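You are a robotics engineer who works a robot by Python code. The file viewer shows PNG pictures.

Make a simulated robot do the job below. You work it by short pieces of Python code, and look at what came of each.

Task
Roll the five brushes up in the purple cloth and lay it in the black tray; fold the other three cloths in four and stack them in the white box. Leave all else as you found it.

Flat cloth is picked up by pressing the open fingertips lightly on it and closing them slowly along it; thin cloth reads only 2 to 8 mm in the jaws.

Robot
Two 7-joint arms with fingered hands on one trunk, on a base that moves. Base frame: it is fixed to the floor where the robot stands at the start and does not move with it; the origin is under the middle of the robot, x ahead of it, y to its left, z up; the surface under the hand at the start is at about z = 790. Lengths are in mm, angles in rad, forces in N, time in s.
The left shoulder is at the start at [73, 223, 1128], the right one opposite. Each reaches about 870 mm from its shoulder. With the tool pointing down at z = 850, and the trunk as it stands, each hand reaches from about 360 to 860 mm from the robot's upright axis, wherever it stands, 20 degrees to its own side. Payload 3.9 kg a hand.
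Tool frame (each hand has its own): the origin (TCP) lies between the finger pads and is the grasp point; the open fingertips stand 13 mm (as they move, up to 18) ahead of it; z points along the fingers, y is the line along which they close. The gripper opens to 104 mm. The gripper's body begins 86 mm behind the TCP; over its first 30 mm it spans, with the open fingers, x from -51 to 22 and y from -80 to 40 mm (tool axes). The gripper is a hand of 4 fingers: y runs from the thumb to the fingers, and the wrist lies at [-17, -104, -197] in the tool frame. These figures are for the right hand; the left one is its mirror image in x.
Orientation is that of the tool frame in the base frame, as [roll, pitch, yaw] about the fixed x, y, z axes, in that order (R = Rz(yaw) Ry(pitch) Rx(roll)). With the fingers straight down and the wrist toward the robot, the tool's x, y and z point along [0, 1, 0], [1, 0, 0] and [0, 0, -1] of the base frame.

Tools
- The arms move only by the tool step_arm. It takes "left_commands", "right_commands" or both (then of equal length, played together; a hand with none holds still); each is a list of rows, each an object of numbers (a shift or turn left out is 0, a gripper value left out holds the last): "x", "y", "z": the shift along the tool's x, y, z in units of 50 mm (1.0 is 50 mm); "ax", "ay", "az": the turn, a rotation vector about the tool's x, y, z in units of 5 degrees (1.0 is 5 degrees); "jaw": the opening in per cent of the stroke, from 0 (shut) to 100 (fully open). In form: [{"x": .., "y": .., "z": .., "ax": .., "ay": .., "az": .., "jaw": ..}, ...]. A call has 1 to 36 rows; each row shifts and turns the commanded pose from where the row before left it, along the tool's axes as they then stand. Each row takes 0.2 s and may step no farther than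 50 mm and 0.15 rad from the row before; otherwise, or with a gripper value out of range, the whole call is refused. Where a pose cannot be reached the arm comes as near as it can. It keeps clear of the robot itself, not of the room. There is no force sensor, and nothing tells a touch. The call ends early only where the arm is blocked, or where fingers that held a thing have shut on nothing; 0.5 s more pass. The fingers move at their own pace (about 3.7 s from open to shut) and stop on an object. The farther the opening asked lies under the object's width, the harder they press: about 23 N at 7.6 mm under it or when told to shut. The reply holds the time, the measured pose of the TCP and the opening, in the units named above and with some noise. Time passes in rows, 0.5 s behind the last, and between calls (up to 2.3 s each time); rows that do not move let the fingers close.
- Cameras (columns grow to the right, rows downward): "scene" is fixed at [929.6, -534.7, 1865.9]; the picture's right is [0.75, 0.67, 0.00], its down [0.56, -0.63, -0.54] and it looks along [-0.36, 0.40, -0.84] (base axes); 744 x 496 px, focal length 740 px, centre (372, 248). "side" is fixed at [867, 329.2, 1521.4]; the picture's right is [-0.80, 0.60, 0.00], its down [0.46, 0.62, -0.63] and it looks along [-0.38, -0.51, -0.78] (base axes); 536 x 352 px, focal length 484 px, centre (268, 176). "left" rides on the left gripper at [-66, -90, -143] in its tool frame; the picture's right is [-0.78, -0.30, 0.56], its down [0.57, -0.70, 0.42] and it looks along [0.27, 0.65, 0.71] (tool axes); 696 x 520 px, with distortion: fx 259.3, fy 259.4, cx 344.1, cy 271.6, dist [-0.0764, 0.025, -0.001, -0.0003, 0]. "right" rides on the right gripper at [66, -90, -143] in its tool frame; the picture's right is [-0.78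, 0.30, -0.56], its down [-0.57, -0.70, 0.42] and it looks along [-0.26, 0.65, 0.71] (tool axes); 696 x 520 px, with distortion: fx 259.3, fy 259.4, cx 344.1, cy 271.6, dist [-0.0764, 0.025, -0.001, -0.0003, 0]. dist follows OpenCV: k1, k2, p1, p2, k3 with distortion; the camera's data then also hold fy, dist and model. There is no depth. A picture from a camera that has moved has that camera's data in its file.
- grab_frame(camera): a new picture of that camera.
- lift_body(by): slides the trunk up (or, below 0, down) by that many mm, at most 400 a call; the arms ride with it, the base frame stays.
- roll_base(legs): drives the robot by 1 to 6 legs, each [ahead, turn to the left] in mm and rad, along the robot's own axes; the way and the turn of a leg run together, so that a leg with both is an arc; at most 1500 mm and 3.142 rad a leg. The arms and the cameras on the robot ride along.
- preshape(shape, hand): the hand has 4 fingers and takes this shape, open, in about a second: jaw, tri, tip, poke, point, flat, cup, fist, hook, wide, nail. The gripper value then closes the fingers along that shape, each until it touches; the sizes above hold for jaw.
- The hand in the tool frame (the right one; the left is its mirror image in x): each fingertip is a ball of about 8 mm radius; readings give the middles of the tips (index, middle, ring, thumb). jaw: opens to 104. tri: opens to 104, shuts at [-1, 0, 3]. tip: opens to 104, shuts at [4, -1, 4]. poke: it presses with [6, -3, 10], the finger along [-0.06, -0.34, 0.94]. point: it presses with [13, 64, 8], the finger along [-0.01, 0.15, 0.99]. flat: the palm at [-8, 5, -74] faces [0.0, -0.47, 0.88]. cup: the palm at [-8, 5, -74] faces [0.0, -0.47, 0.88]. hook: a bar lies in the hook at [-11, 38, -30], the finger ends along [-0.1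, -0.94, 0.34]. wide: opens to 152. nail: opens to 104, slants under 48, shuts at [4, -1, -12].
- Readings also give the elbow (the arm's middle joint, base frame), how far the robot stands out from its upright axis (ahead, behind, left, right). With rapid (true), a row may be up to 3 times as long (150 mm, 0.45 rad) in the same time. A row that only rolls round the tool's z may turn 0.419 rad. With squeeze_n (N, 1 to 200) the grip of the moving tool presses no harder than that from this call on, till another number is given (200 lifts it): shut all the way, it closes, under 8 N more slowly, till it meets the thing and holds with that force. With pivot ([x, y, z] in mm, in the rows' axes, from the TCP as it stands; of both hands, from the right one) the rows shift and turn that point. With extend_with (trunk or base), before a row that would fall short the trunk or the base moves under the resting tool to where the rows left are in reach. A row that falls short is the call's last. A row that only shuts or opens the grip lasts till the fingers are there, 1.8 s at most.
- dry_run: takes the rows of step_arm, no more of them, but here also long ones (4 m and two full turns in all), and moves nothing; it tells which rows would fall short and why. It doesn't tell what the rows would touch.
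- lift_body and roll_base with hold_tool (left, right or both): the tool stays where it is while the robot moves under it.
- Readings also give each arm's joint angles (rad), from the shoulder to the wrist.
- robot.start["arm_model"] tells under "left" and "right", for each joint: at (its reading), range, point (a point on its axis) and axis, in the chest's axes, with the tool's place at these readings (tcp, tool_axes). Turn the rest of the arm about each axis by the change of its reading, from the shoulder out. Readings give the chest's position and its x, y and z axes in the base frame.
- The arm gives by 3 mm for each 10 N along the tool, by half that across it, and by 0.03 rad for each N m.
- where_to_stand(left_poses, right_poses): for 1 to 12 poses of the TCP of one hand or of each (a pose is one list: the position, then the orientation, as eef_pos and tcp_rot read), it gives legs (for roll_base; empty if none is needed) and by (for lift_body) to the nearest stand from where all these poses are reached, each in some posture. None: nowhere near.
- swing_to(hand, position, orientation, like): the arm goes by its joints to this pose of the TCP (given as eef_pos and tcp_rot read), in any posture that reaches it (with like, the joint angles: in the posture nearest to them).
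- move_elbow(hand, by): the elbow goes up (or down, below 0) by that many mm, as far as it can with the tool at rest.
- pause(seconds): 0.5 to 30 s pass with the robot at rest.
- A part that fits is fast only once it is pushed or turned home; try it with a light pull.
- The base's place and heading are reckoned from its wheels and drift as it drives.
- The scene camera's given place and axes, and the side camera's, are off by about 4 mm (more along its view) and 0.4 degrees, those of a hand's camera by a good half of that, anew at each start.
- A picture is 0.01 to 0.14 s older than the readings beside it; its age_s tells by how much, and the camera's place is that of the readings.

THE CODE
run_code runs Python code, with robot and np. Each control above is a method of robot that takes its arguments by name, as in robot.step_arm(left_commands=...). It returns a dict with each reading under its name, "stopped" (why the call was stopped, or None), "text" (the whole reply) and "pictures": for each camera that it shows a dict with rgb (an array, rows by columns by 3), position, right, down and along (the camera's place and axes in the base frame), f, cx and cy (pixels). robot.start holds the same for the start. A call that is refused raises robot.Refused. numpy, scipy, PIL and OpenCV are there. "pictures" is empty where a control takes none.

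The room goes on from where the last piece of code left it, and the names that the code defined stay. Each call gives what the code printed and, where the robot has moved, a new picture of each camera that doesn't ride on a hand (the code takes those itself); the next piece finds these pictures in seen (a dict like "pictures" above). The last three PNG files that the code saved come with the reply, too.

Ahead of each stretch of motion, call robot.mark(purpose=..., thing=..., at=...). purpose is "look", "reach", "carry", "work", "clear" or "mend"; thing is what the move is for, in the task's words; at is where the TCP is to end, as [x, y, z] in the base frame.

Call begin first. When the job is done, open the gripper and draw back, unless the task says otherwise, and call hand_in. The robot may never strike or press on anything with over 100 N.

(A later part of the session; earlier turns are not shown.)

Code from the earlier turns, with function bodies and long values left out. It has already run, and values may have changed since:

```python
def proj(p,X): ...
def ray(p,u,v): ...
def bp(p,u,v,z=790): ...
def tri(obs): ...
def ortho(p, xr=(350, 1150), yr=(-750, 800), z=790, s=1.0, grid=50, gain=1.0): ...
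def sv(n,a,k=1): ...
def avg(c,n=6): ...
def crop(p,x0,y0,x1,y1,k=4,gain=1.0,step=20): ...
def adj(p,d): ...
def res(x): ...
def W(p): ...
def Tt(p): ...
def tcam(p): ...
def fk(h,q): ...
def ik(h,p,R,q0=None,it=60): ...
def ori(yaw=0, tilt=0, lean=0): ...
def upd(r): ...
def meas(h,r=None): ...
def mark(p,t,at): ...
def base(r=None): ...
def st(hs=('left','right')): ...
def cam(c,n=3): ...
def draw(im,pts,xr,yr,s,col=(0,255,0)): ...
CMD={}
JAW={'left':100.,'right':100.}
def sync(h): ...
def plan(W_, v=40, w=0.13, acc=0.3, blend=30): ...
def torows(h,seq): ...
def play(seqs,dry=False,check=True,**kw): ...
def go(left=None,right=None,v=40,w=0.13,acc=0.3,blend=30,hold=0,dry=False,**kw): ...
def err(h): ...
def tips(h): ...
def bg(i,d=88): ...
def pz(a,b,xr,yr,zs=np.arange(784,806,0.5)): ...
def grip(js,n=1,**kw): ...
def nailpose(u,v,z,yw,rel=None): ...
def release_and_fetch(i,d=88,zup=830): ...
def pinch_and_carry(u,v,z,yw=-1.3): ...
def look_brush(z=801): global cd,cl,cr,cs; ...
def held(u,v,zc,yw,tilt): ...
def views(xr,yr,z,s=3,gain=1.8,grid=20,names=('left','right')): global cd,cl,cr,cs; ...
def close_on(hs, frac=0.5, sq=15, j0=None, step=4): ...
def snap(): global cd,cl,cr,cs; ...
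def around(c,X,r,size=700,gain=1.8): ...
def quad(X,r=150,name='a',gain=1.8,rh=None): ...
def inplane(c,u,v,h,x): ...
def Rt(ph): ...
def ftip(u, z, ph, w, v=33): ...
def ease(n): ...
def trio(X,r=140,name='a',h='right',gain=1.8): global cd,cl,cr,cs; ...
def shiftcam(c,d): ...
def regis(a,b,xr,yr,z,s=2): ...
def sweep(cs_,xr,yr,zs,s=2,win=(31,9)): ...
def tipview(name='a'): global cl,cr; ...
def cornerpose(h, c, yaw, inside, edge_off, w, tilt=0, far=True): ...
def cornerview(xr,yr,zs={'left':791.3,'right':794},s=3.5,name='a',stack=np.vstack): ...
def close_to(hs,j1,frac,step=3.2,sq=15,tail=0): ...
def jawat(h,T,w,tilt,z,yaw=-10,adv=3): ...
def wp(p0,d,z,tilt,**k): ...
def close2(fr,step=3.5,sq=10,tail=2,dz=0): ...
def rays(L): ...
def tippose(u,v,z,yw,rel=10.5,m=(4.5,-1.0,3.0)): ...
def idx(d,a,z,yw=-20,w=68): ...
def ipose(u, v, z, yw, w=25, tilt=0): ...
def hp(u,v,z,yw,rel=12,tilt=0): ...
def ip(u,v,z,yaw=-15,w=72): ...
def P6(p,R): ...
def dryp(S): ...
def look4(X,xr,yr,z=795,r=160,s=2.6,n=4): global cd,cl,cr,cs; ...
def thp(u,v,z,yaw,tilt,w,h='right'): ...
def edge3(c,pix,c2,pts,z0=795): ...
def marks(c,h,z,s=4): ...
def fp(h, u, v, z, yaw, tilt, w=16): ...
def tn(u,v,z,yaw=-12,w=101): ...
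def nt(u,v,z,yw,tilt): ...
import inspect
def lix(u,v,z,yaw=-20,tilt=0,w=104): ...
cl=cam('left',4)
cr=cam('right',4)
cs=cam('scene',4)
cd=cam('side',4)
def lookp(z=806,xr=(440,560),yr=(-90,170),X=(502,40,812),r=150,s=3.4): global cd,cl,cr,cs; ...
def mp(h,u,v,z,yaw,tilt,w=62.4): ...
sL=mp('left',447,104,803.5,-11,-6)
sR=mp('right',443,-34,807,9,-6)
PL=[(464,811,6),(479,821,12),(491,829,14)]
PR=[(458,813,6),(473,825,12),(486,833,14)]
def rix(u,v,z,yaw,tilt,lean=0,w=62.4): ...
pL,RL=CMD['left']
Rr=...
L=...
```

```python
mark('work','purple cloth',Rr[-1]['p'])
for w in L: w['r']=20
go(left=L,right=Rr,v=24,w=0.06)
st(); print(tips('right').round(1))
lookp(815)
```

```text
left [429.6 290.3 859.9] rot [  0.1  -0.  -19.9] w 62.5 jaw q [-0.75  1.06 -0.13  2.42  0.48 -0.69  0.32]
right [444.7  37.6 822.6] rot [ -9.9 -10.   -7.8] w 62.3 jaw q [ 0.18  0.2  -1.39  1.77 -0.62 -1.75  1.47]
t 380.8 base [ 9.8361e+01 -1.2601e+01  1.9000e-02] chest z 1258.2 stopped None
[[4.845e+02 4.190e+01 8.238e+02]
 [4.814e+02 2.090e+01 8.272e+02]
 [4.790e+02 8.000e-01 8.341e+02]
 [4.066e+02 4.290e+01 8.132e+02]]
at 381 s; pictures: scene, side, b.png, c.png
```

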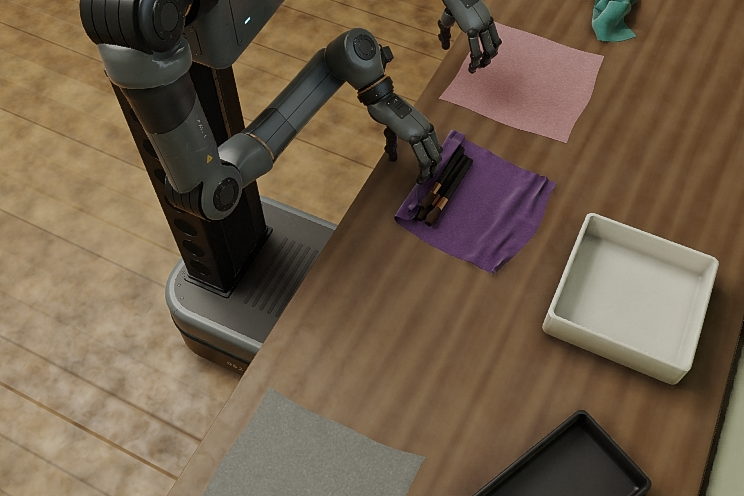

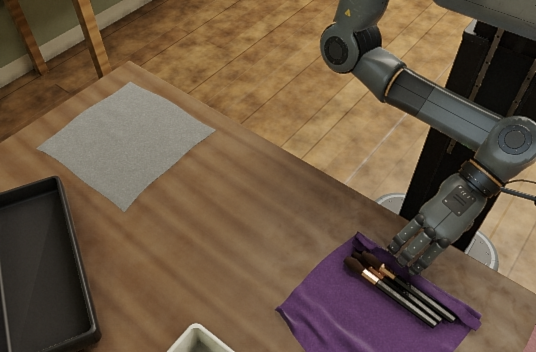

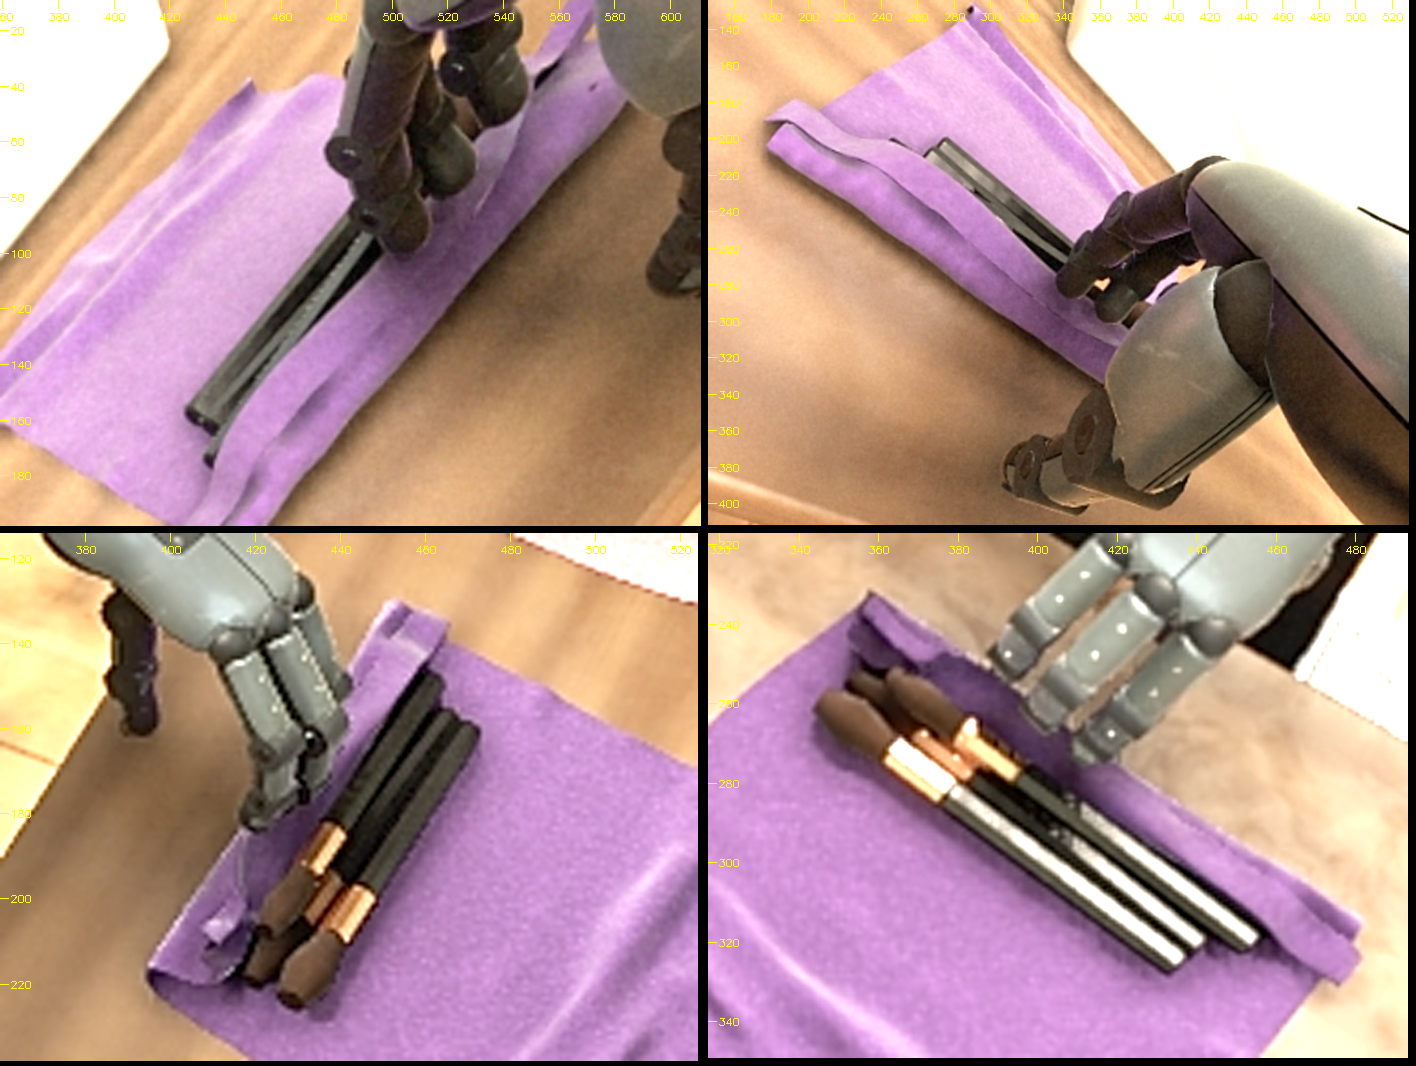

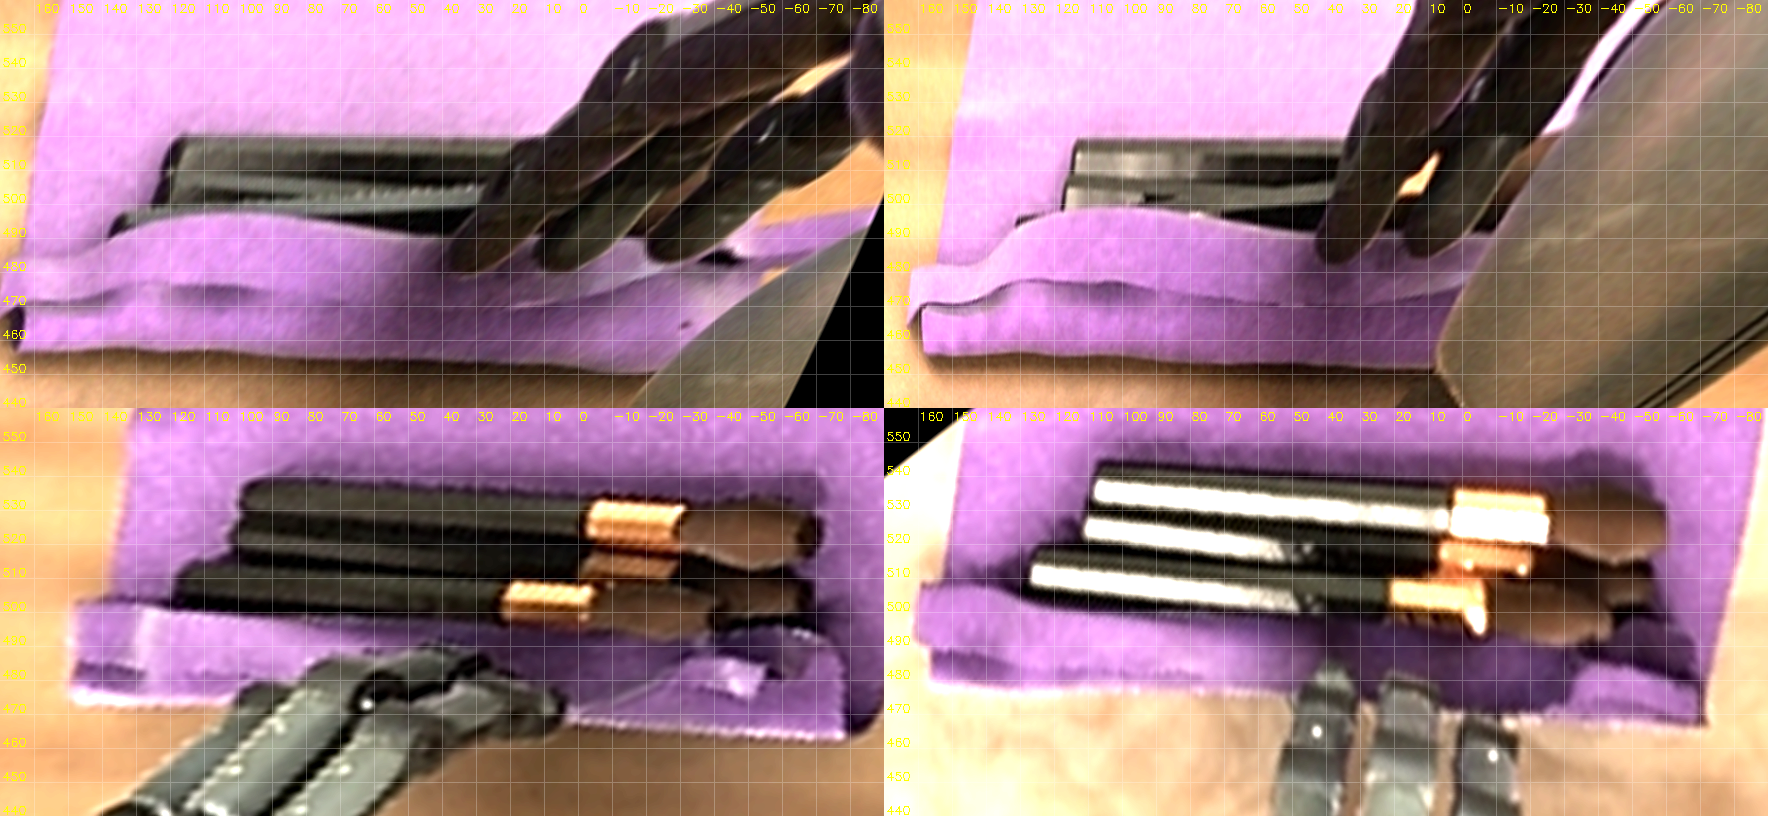

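```python
pR,RR=CMD['right']
mark('reach','purple cloth',[470,-55,868])
go(right=[dict(p=pR+[-3,-5,25],R=RR,v=15,r=15),dict(p=np.array([462,-30,872.]),R=ori(0,5),jaw=45),dict(p=np.array([470,-55,868.]),R=ori(0,0),jaw=45)],v=30)
st()
lookp(820,X=(480,-50,820),r=70)
```

```text
left [429.8 289.7 859.9] rot [  0.1  -0.  -19.9] w 62.5 jaw q [-0.75  1.06 -0.13  2.42  0.47 -0.69  0.32]
right [470.  -55.5 868.4] rot [-0.1 -0.1  0.2] w 47.1 jaw q [ 0.1   0.63 -1.13  2.26 -0.27 -1.52  1.27]
t 383.5 base [ 9.8361e+01 -1.2601e+01  1.9000e-02] chest z 1258.5 stopped None
at 383 s; pictures: scene, side, b.png, c.png
```

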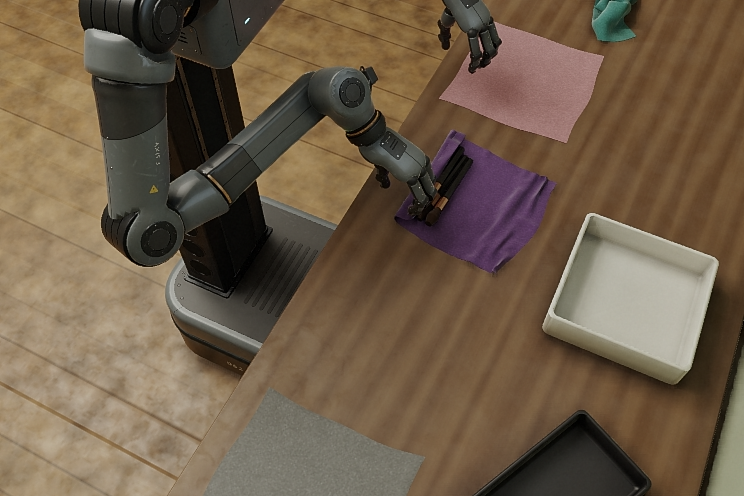

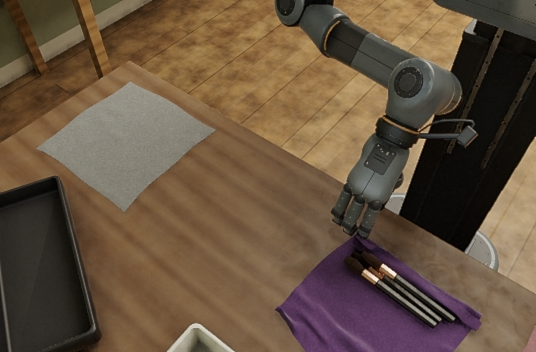

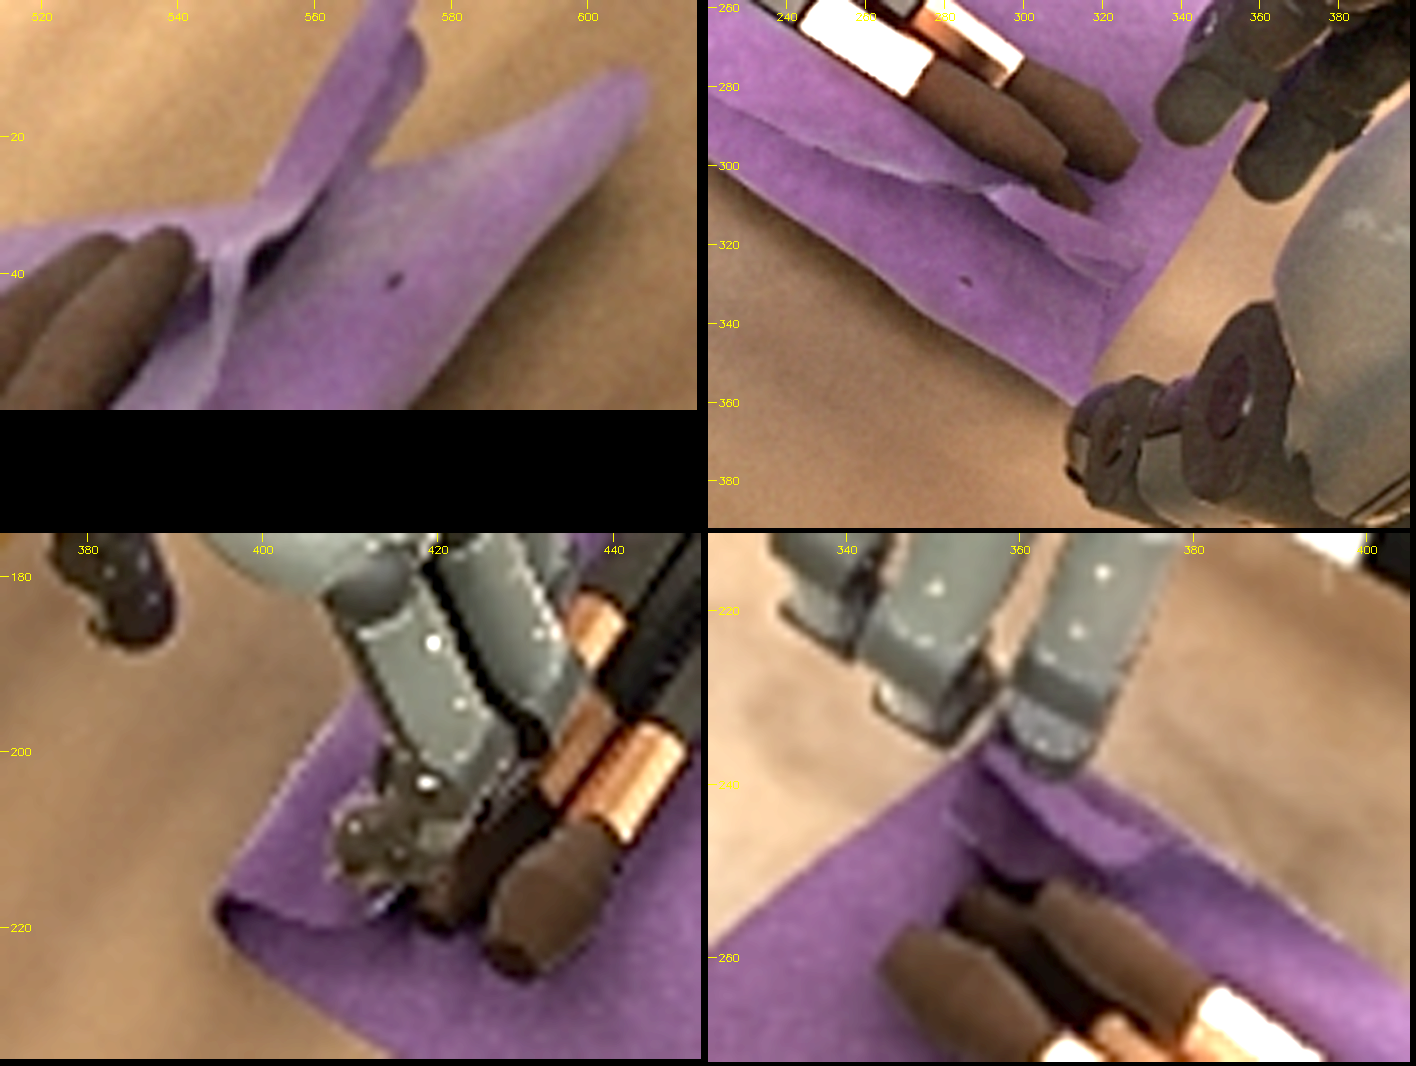

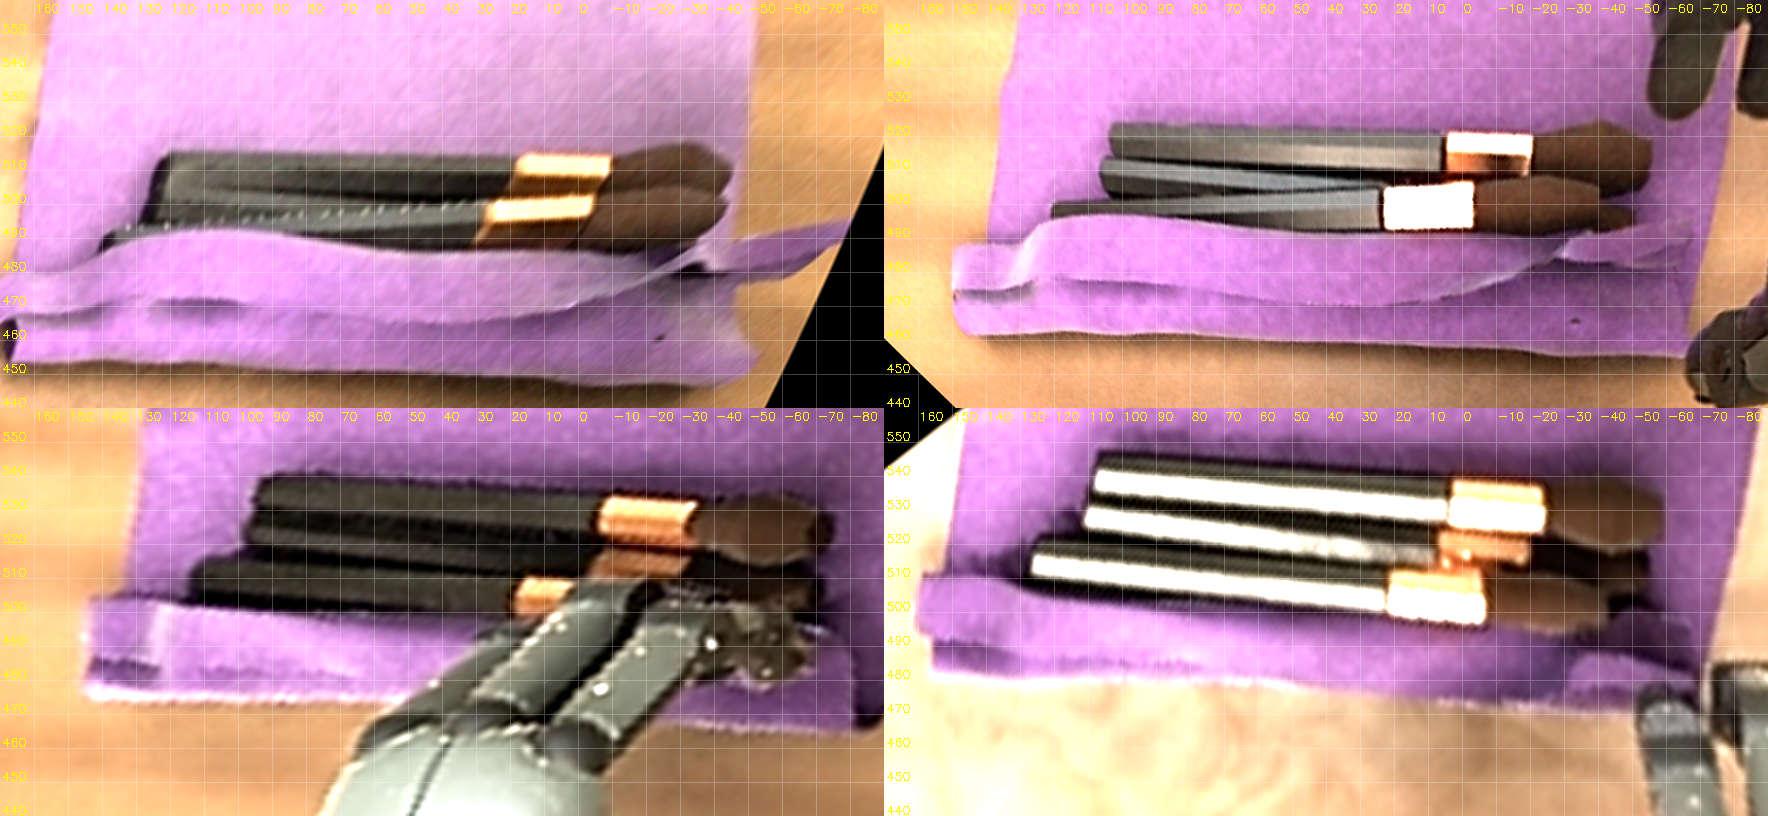

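```python
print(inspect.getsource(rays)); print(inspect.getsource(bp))
def tri(*obs):
    return rays([(c,bp(c,u,v,800.)) for c,u,v in obs])
print('kink',tri((cl,549,35),(cr,293,306),(cd,372,248)))
print('kink',tri((cr,293,306),(cd,372,248)))
print('corner',tri((cr,328,330),(cd,356,238)))
print('corner',tri((cr,330,325),(cd,355,237)))
print('spot',tri((cl,571.5,41),(cr,285.5,329.5)))
print('rear fold end',tri((cl,606,13),(cr,316,361),(cs,395,218)))
print('R5 tip',tri((cr,311,298),(cd,363,253),(cl,540,35)))
sv('a',np.hstack([crop(cr,(270,280,350,370),9),crop(cd,(340,222,390,278),14)[:810] ]) if False else crop(cr,(260,280,350,370),9))
```

```text
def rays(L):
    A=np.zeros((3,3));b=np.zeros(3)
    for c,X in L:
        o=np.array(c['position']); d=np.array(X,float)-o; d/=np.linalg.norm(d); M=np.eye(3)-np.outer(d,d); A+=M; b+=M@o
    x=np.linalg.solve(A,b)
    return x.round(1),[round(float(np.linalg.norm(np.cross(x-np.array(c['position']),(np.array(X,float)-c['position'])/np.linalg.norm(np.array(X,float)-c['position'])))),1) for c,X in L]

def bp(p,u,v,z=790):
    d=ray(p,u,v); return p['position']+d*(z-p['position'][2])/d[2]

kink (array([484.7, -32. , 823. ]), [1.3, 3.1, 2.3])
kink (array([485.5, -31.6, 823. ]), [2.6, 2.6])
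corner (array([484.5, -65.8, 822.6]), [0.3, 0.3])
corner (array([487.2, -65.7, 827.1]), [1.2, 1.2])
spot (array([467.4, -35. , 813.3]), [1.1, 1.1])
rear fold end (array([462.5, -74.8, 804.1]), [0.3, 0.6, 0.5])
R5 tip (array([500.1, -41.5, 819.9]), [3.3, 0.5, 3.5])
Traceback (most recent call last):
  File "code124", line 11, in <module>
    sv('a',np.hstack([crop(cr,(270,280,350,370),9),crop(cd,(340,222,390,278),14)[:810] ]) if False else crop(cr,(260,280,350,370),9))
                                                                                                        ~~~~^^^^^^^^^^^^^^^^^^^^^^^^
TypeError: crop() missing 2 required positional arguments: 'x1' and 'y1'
at 383 s; pictures: none, as the robot has not moved
```

```python
PL=[(466,832,20),(474,823,8),(483,820,5),(493,820,5),(501,821.5,5),(510,822.3,5),(523,819.5,5),(536,818.5,5),(550,819,5)]
L=[dict(**mp('left',u+1,101,z-2.7,-12,-2),v=v_,r=6) for u,z,v_ in PL]
L=[dict(p=L[0]['p']+[-4,45,16],R=L[0]['R'],v=40,r=30)]+L
mark('work','purple cloth',L[-1]['p'])
go(left=L)
st(); print(tips('left').round(1))
lookp(812)
```

```text
left [510.5  97.7 821.6] rot [ -0.    1.9 -12.2] w 62.5 jaw q [-0.19  0.43 -0.7   2.12 -0.11 -1.17  0.56]
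right [469.9 -55.1 868.6] rot [-0.1 -0.1  0.1] w 47.1 jaw q [ 0.1   0.63 -1.13  2.26 -0.28 -1.52  1.27]
t 388.8 base [ 9.8361e+01 -1.2601e+01  1.9000e-02] chest z 1258.5 stopped None
[[546.4  80.1 817.1]
 [549.9 101.3 816.9]
 [556.  121.5 818.9]
 [472.7 106.7 819.9]]
at 389 s; pictures: scene, side, b.png, c.png
```

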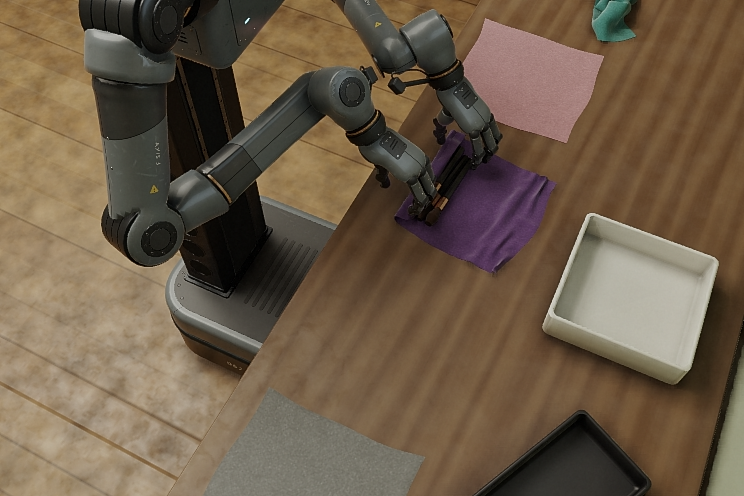

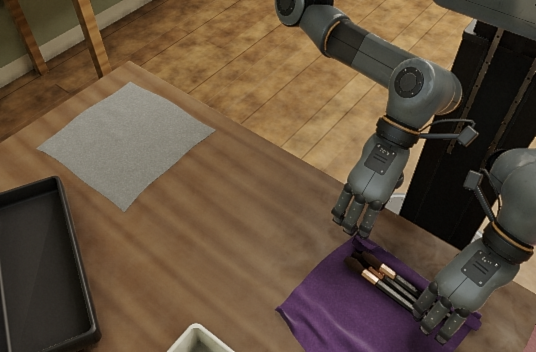

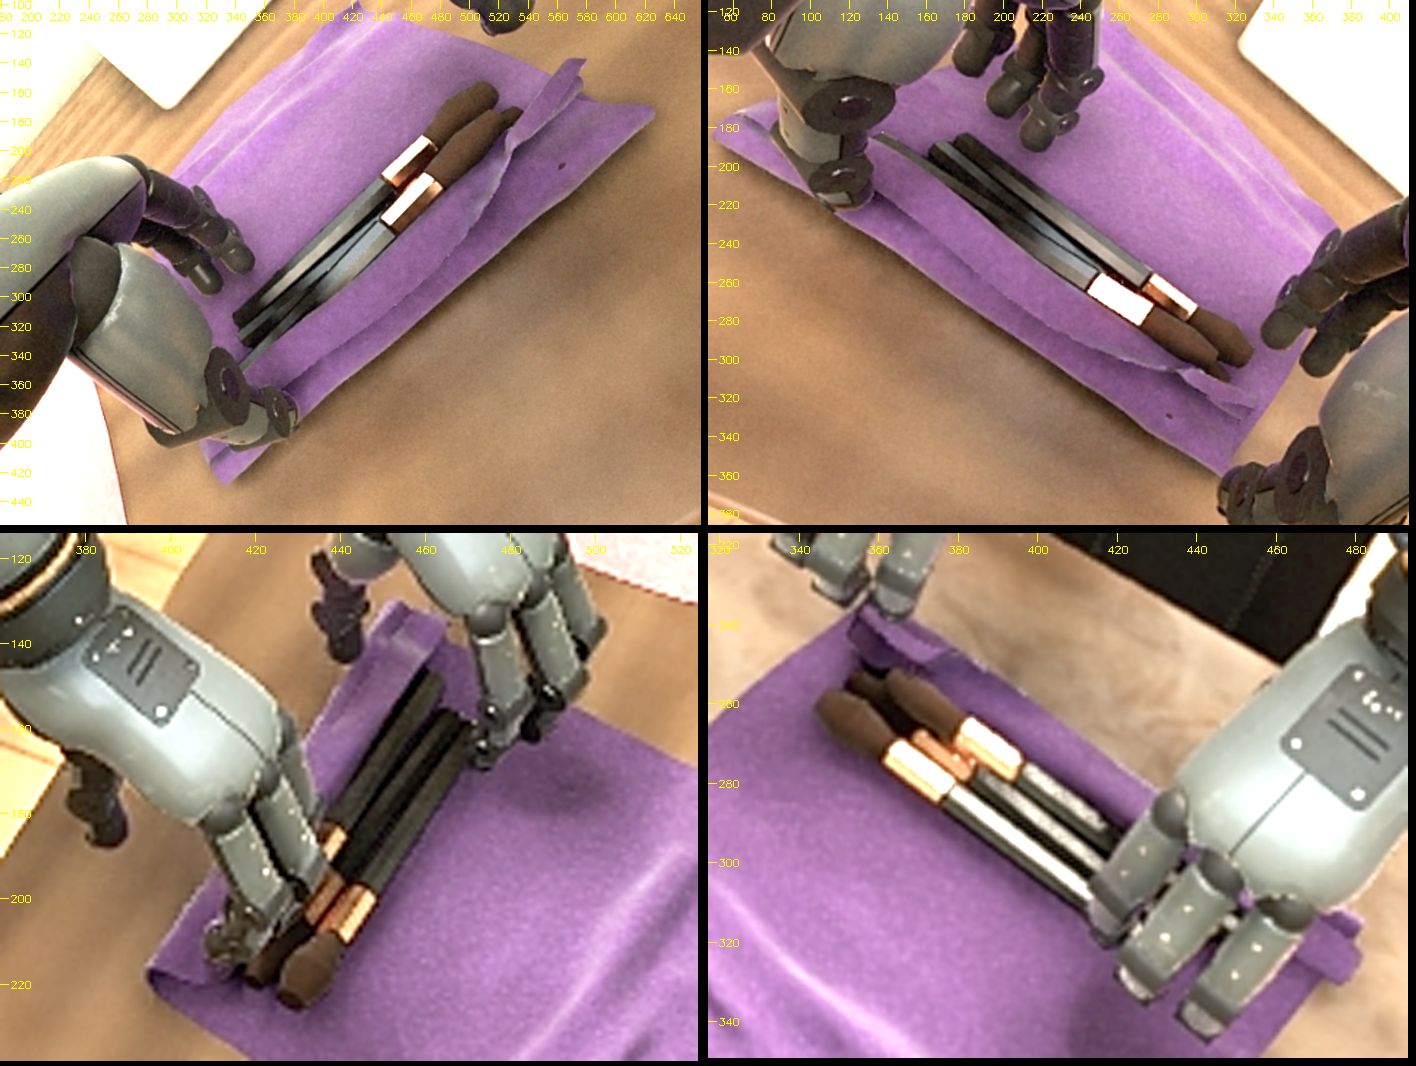

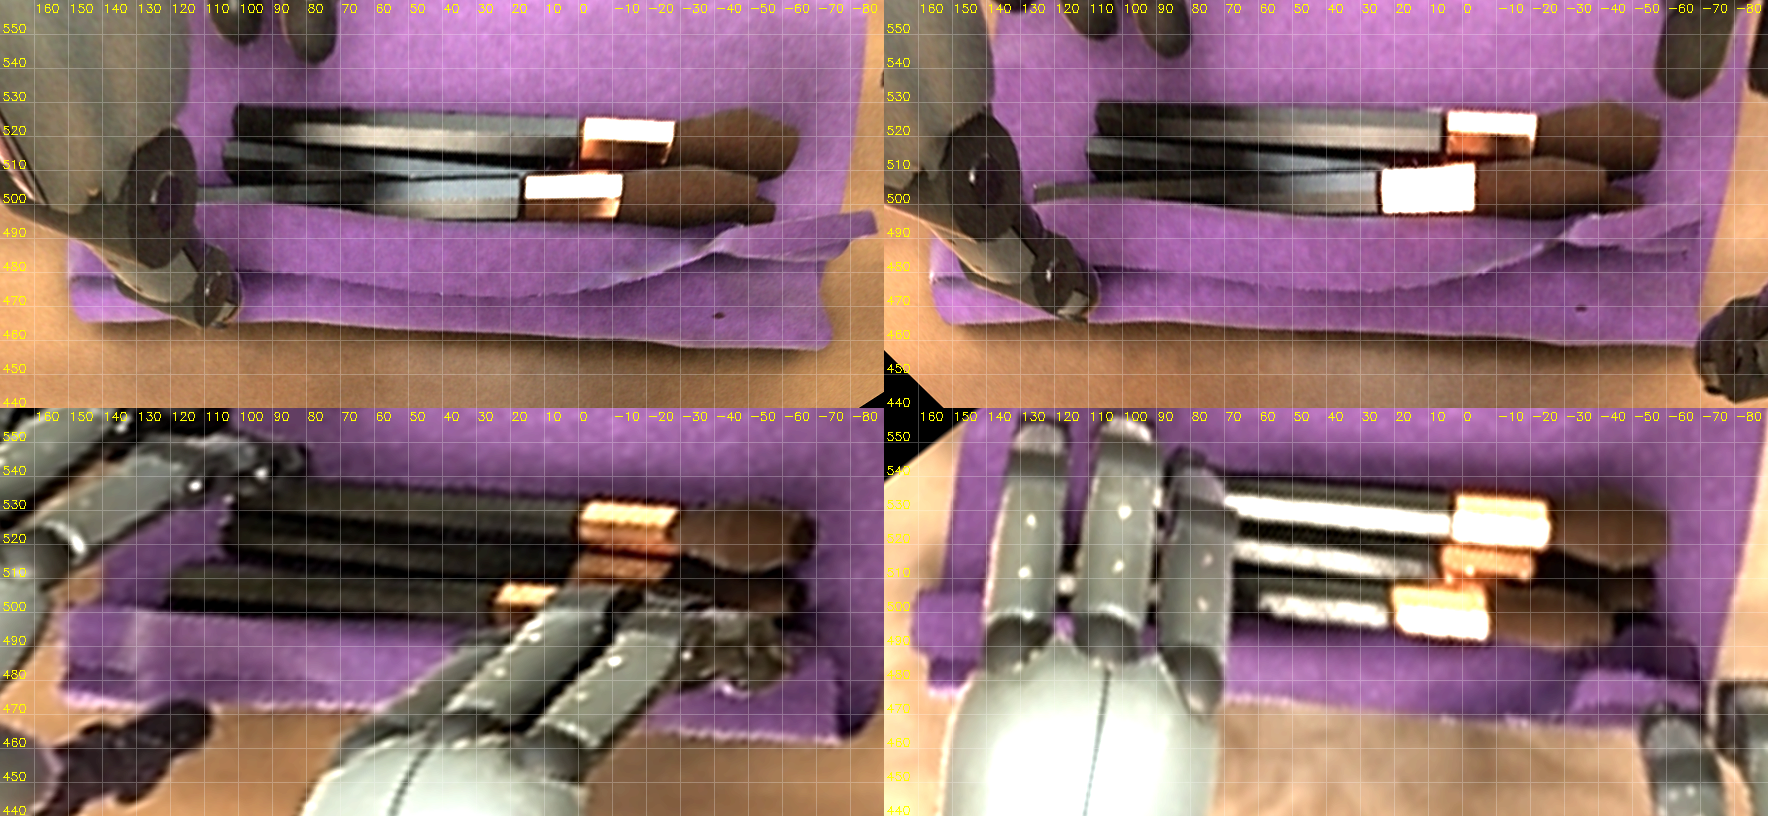

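```python
def zavg(h,n=1):
    return meas(h)[0]-CMD[h][0]
print('free',zavg('left'))
L=[dict(**mp('left',u+1,97,z-2.7,-12,-2),v=v_,r=8) for u,z,v_ in [(540,830,20),(486,830,20),(484,817,5)]]
mark('work','purple cloth',L[-1]['p'])
go(left=L,hold=1)
print('err',zavg('left')); st(); print(tips('left').round(1))
lookp(812,X=(490,90,812),r=70)
```

```text
free [-0.07328543 -0.6910466  -0.26550174]
err [-0.16333118 -1.41924418 -0.26550174]
left [444.4  92.9 819.6] rot [  0.    1.8 -12.2] w 62.5 jaw q [-0.37  0.49 -0.78  2.24 -0.26 -1.12  0.62]
right [469.7 -55.2 868.6] rot [-0.1 -0.2  0.1] w 47.1 jaw q [ 0.1   0.63 -1.13  2.26 -0.28 -1.52  1.27]
t 390.6 base [ 9.8361e+01 -1.2601e+01  1.9000e-02] chest z 1258.4 stopped None
[[480.3  75.3 815.2]
 [483.8  96.6 815. ]
 [489.9 116.8 817. ]
 [406.7 102.  817.8]]
at 391 s; pictures: scene, side, b.png, c.png
```

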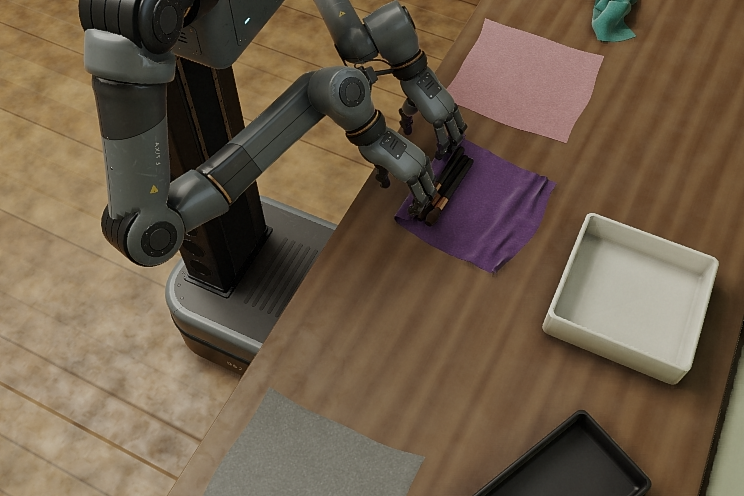

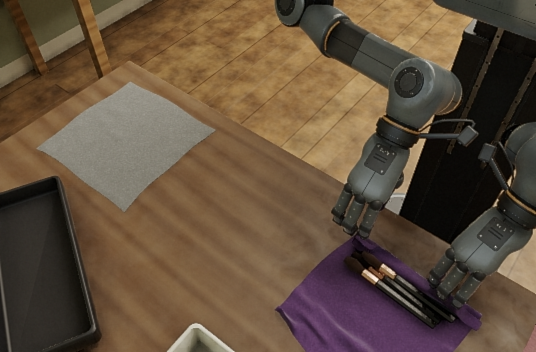

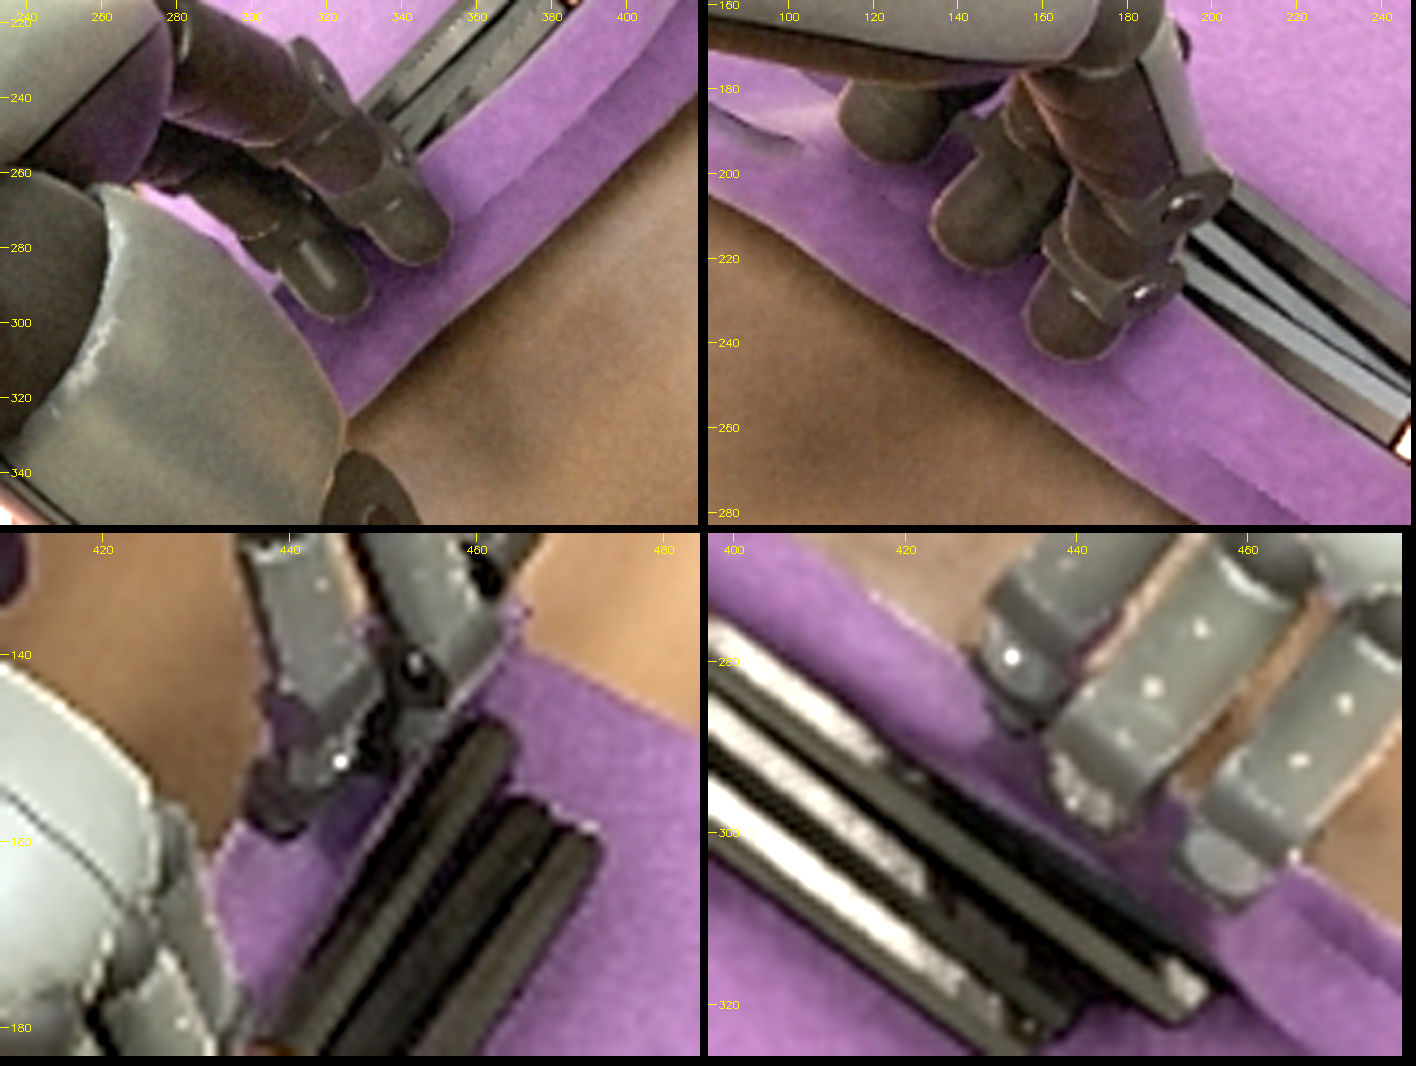

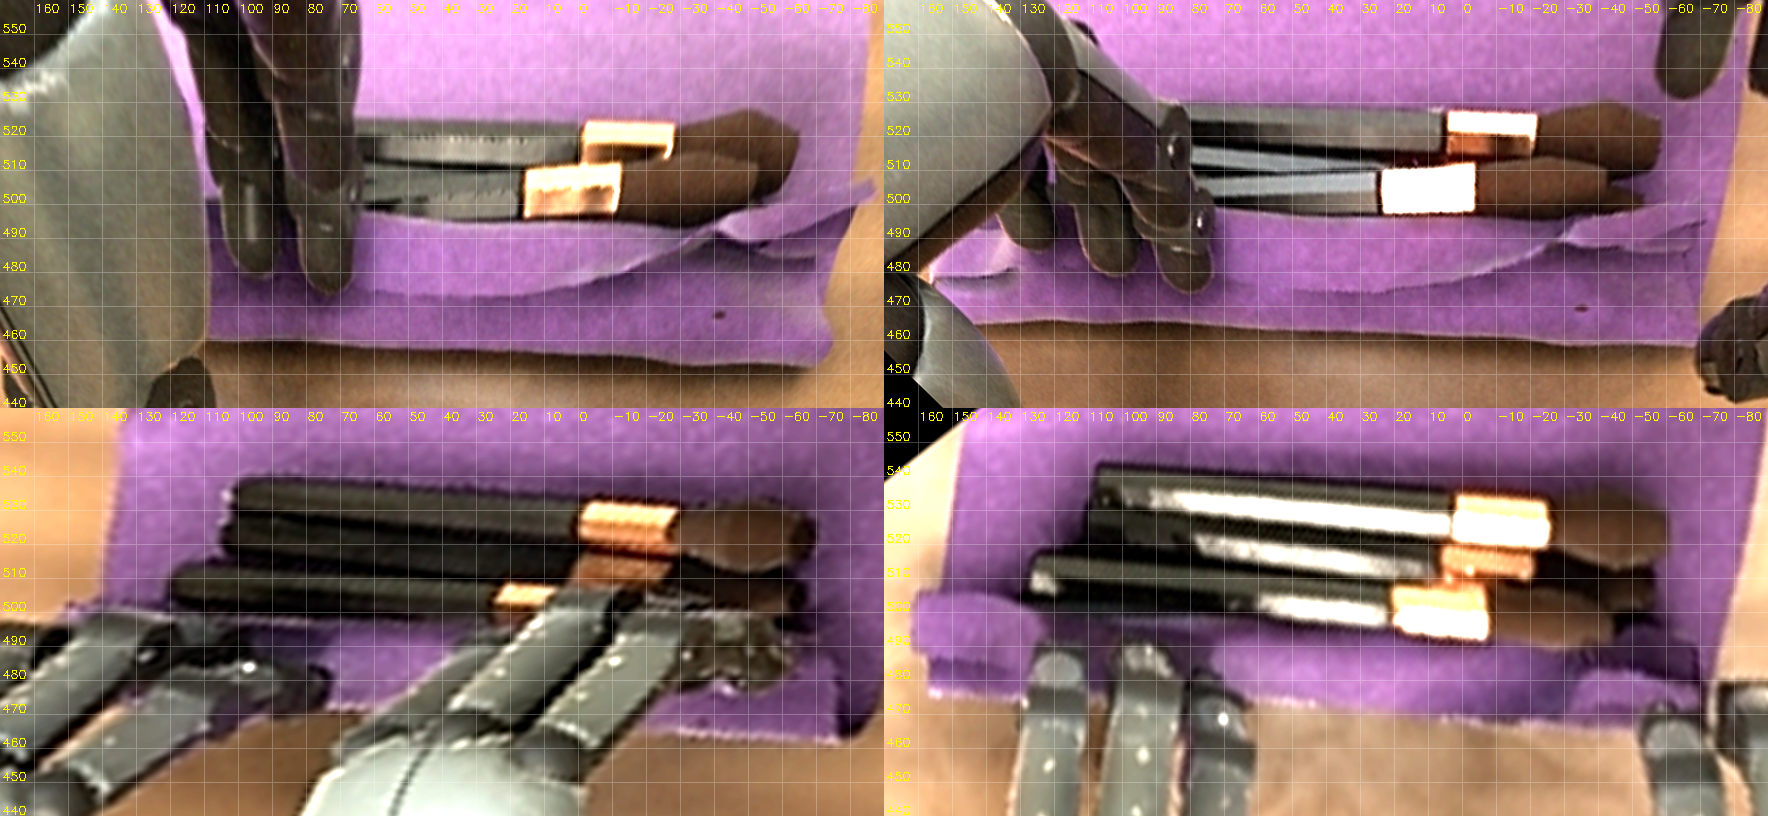

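```python
L=[dict(**mp('left',u+1,97,z-2.7,-12,-2),v=v_,r=1) for u,z,v_ in [(485,815.5,3),(498,815.8,3)]]
go(left=L)
print('err',zavg('left')); st(); print(tips('left').round(1))
lookp(812,X=(490,90,812),r=70)
```

```text
err [-0.0426327  -1.34259947  0.03449826]
left [458.5  93.  818.7] rot [  0.    1.8 -12.2] w 62.5 jaw q [-0.33  0.47 -0.76  2.22 -0.23 -1.13  0.61]
right [469.8 -55.2 868.6] rot [-0.1 -0.2  0.1] w 47.1 jaw q [ 0.1   0.63 -1.13  2.26 -0.28 -1.52  1.27]
t 392.1 base [ 9.8361e+01 -1.2601e+01  1.9000e-02] chest z 1258.4 stopped None
[[494.5  75.4 814.3]
 [497.9  96.7 814.1]
 [504.  116.8 816.1]
 [420.8 102.1 816.9]]
at 392 s; pictures: scene, side, b.png, c.png
```

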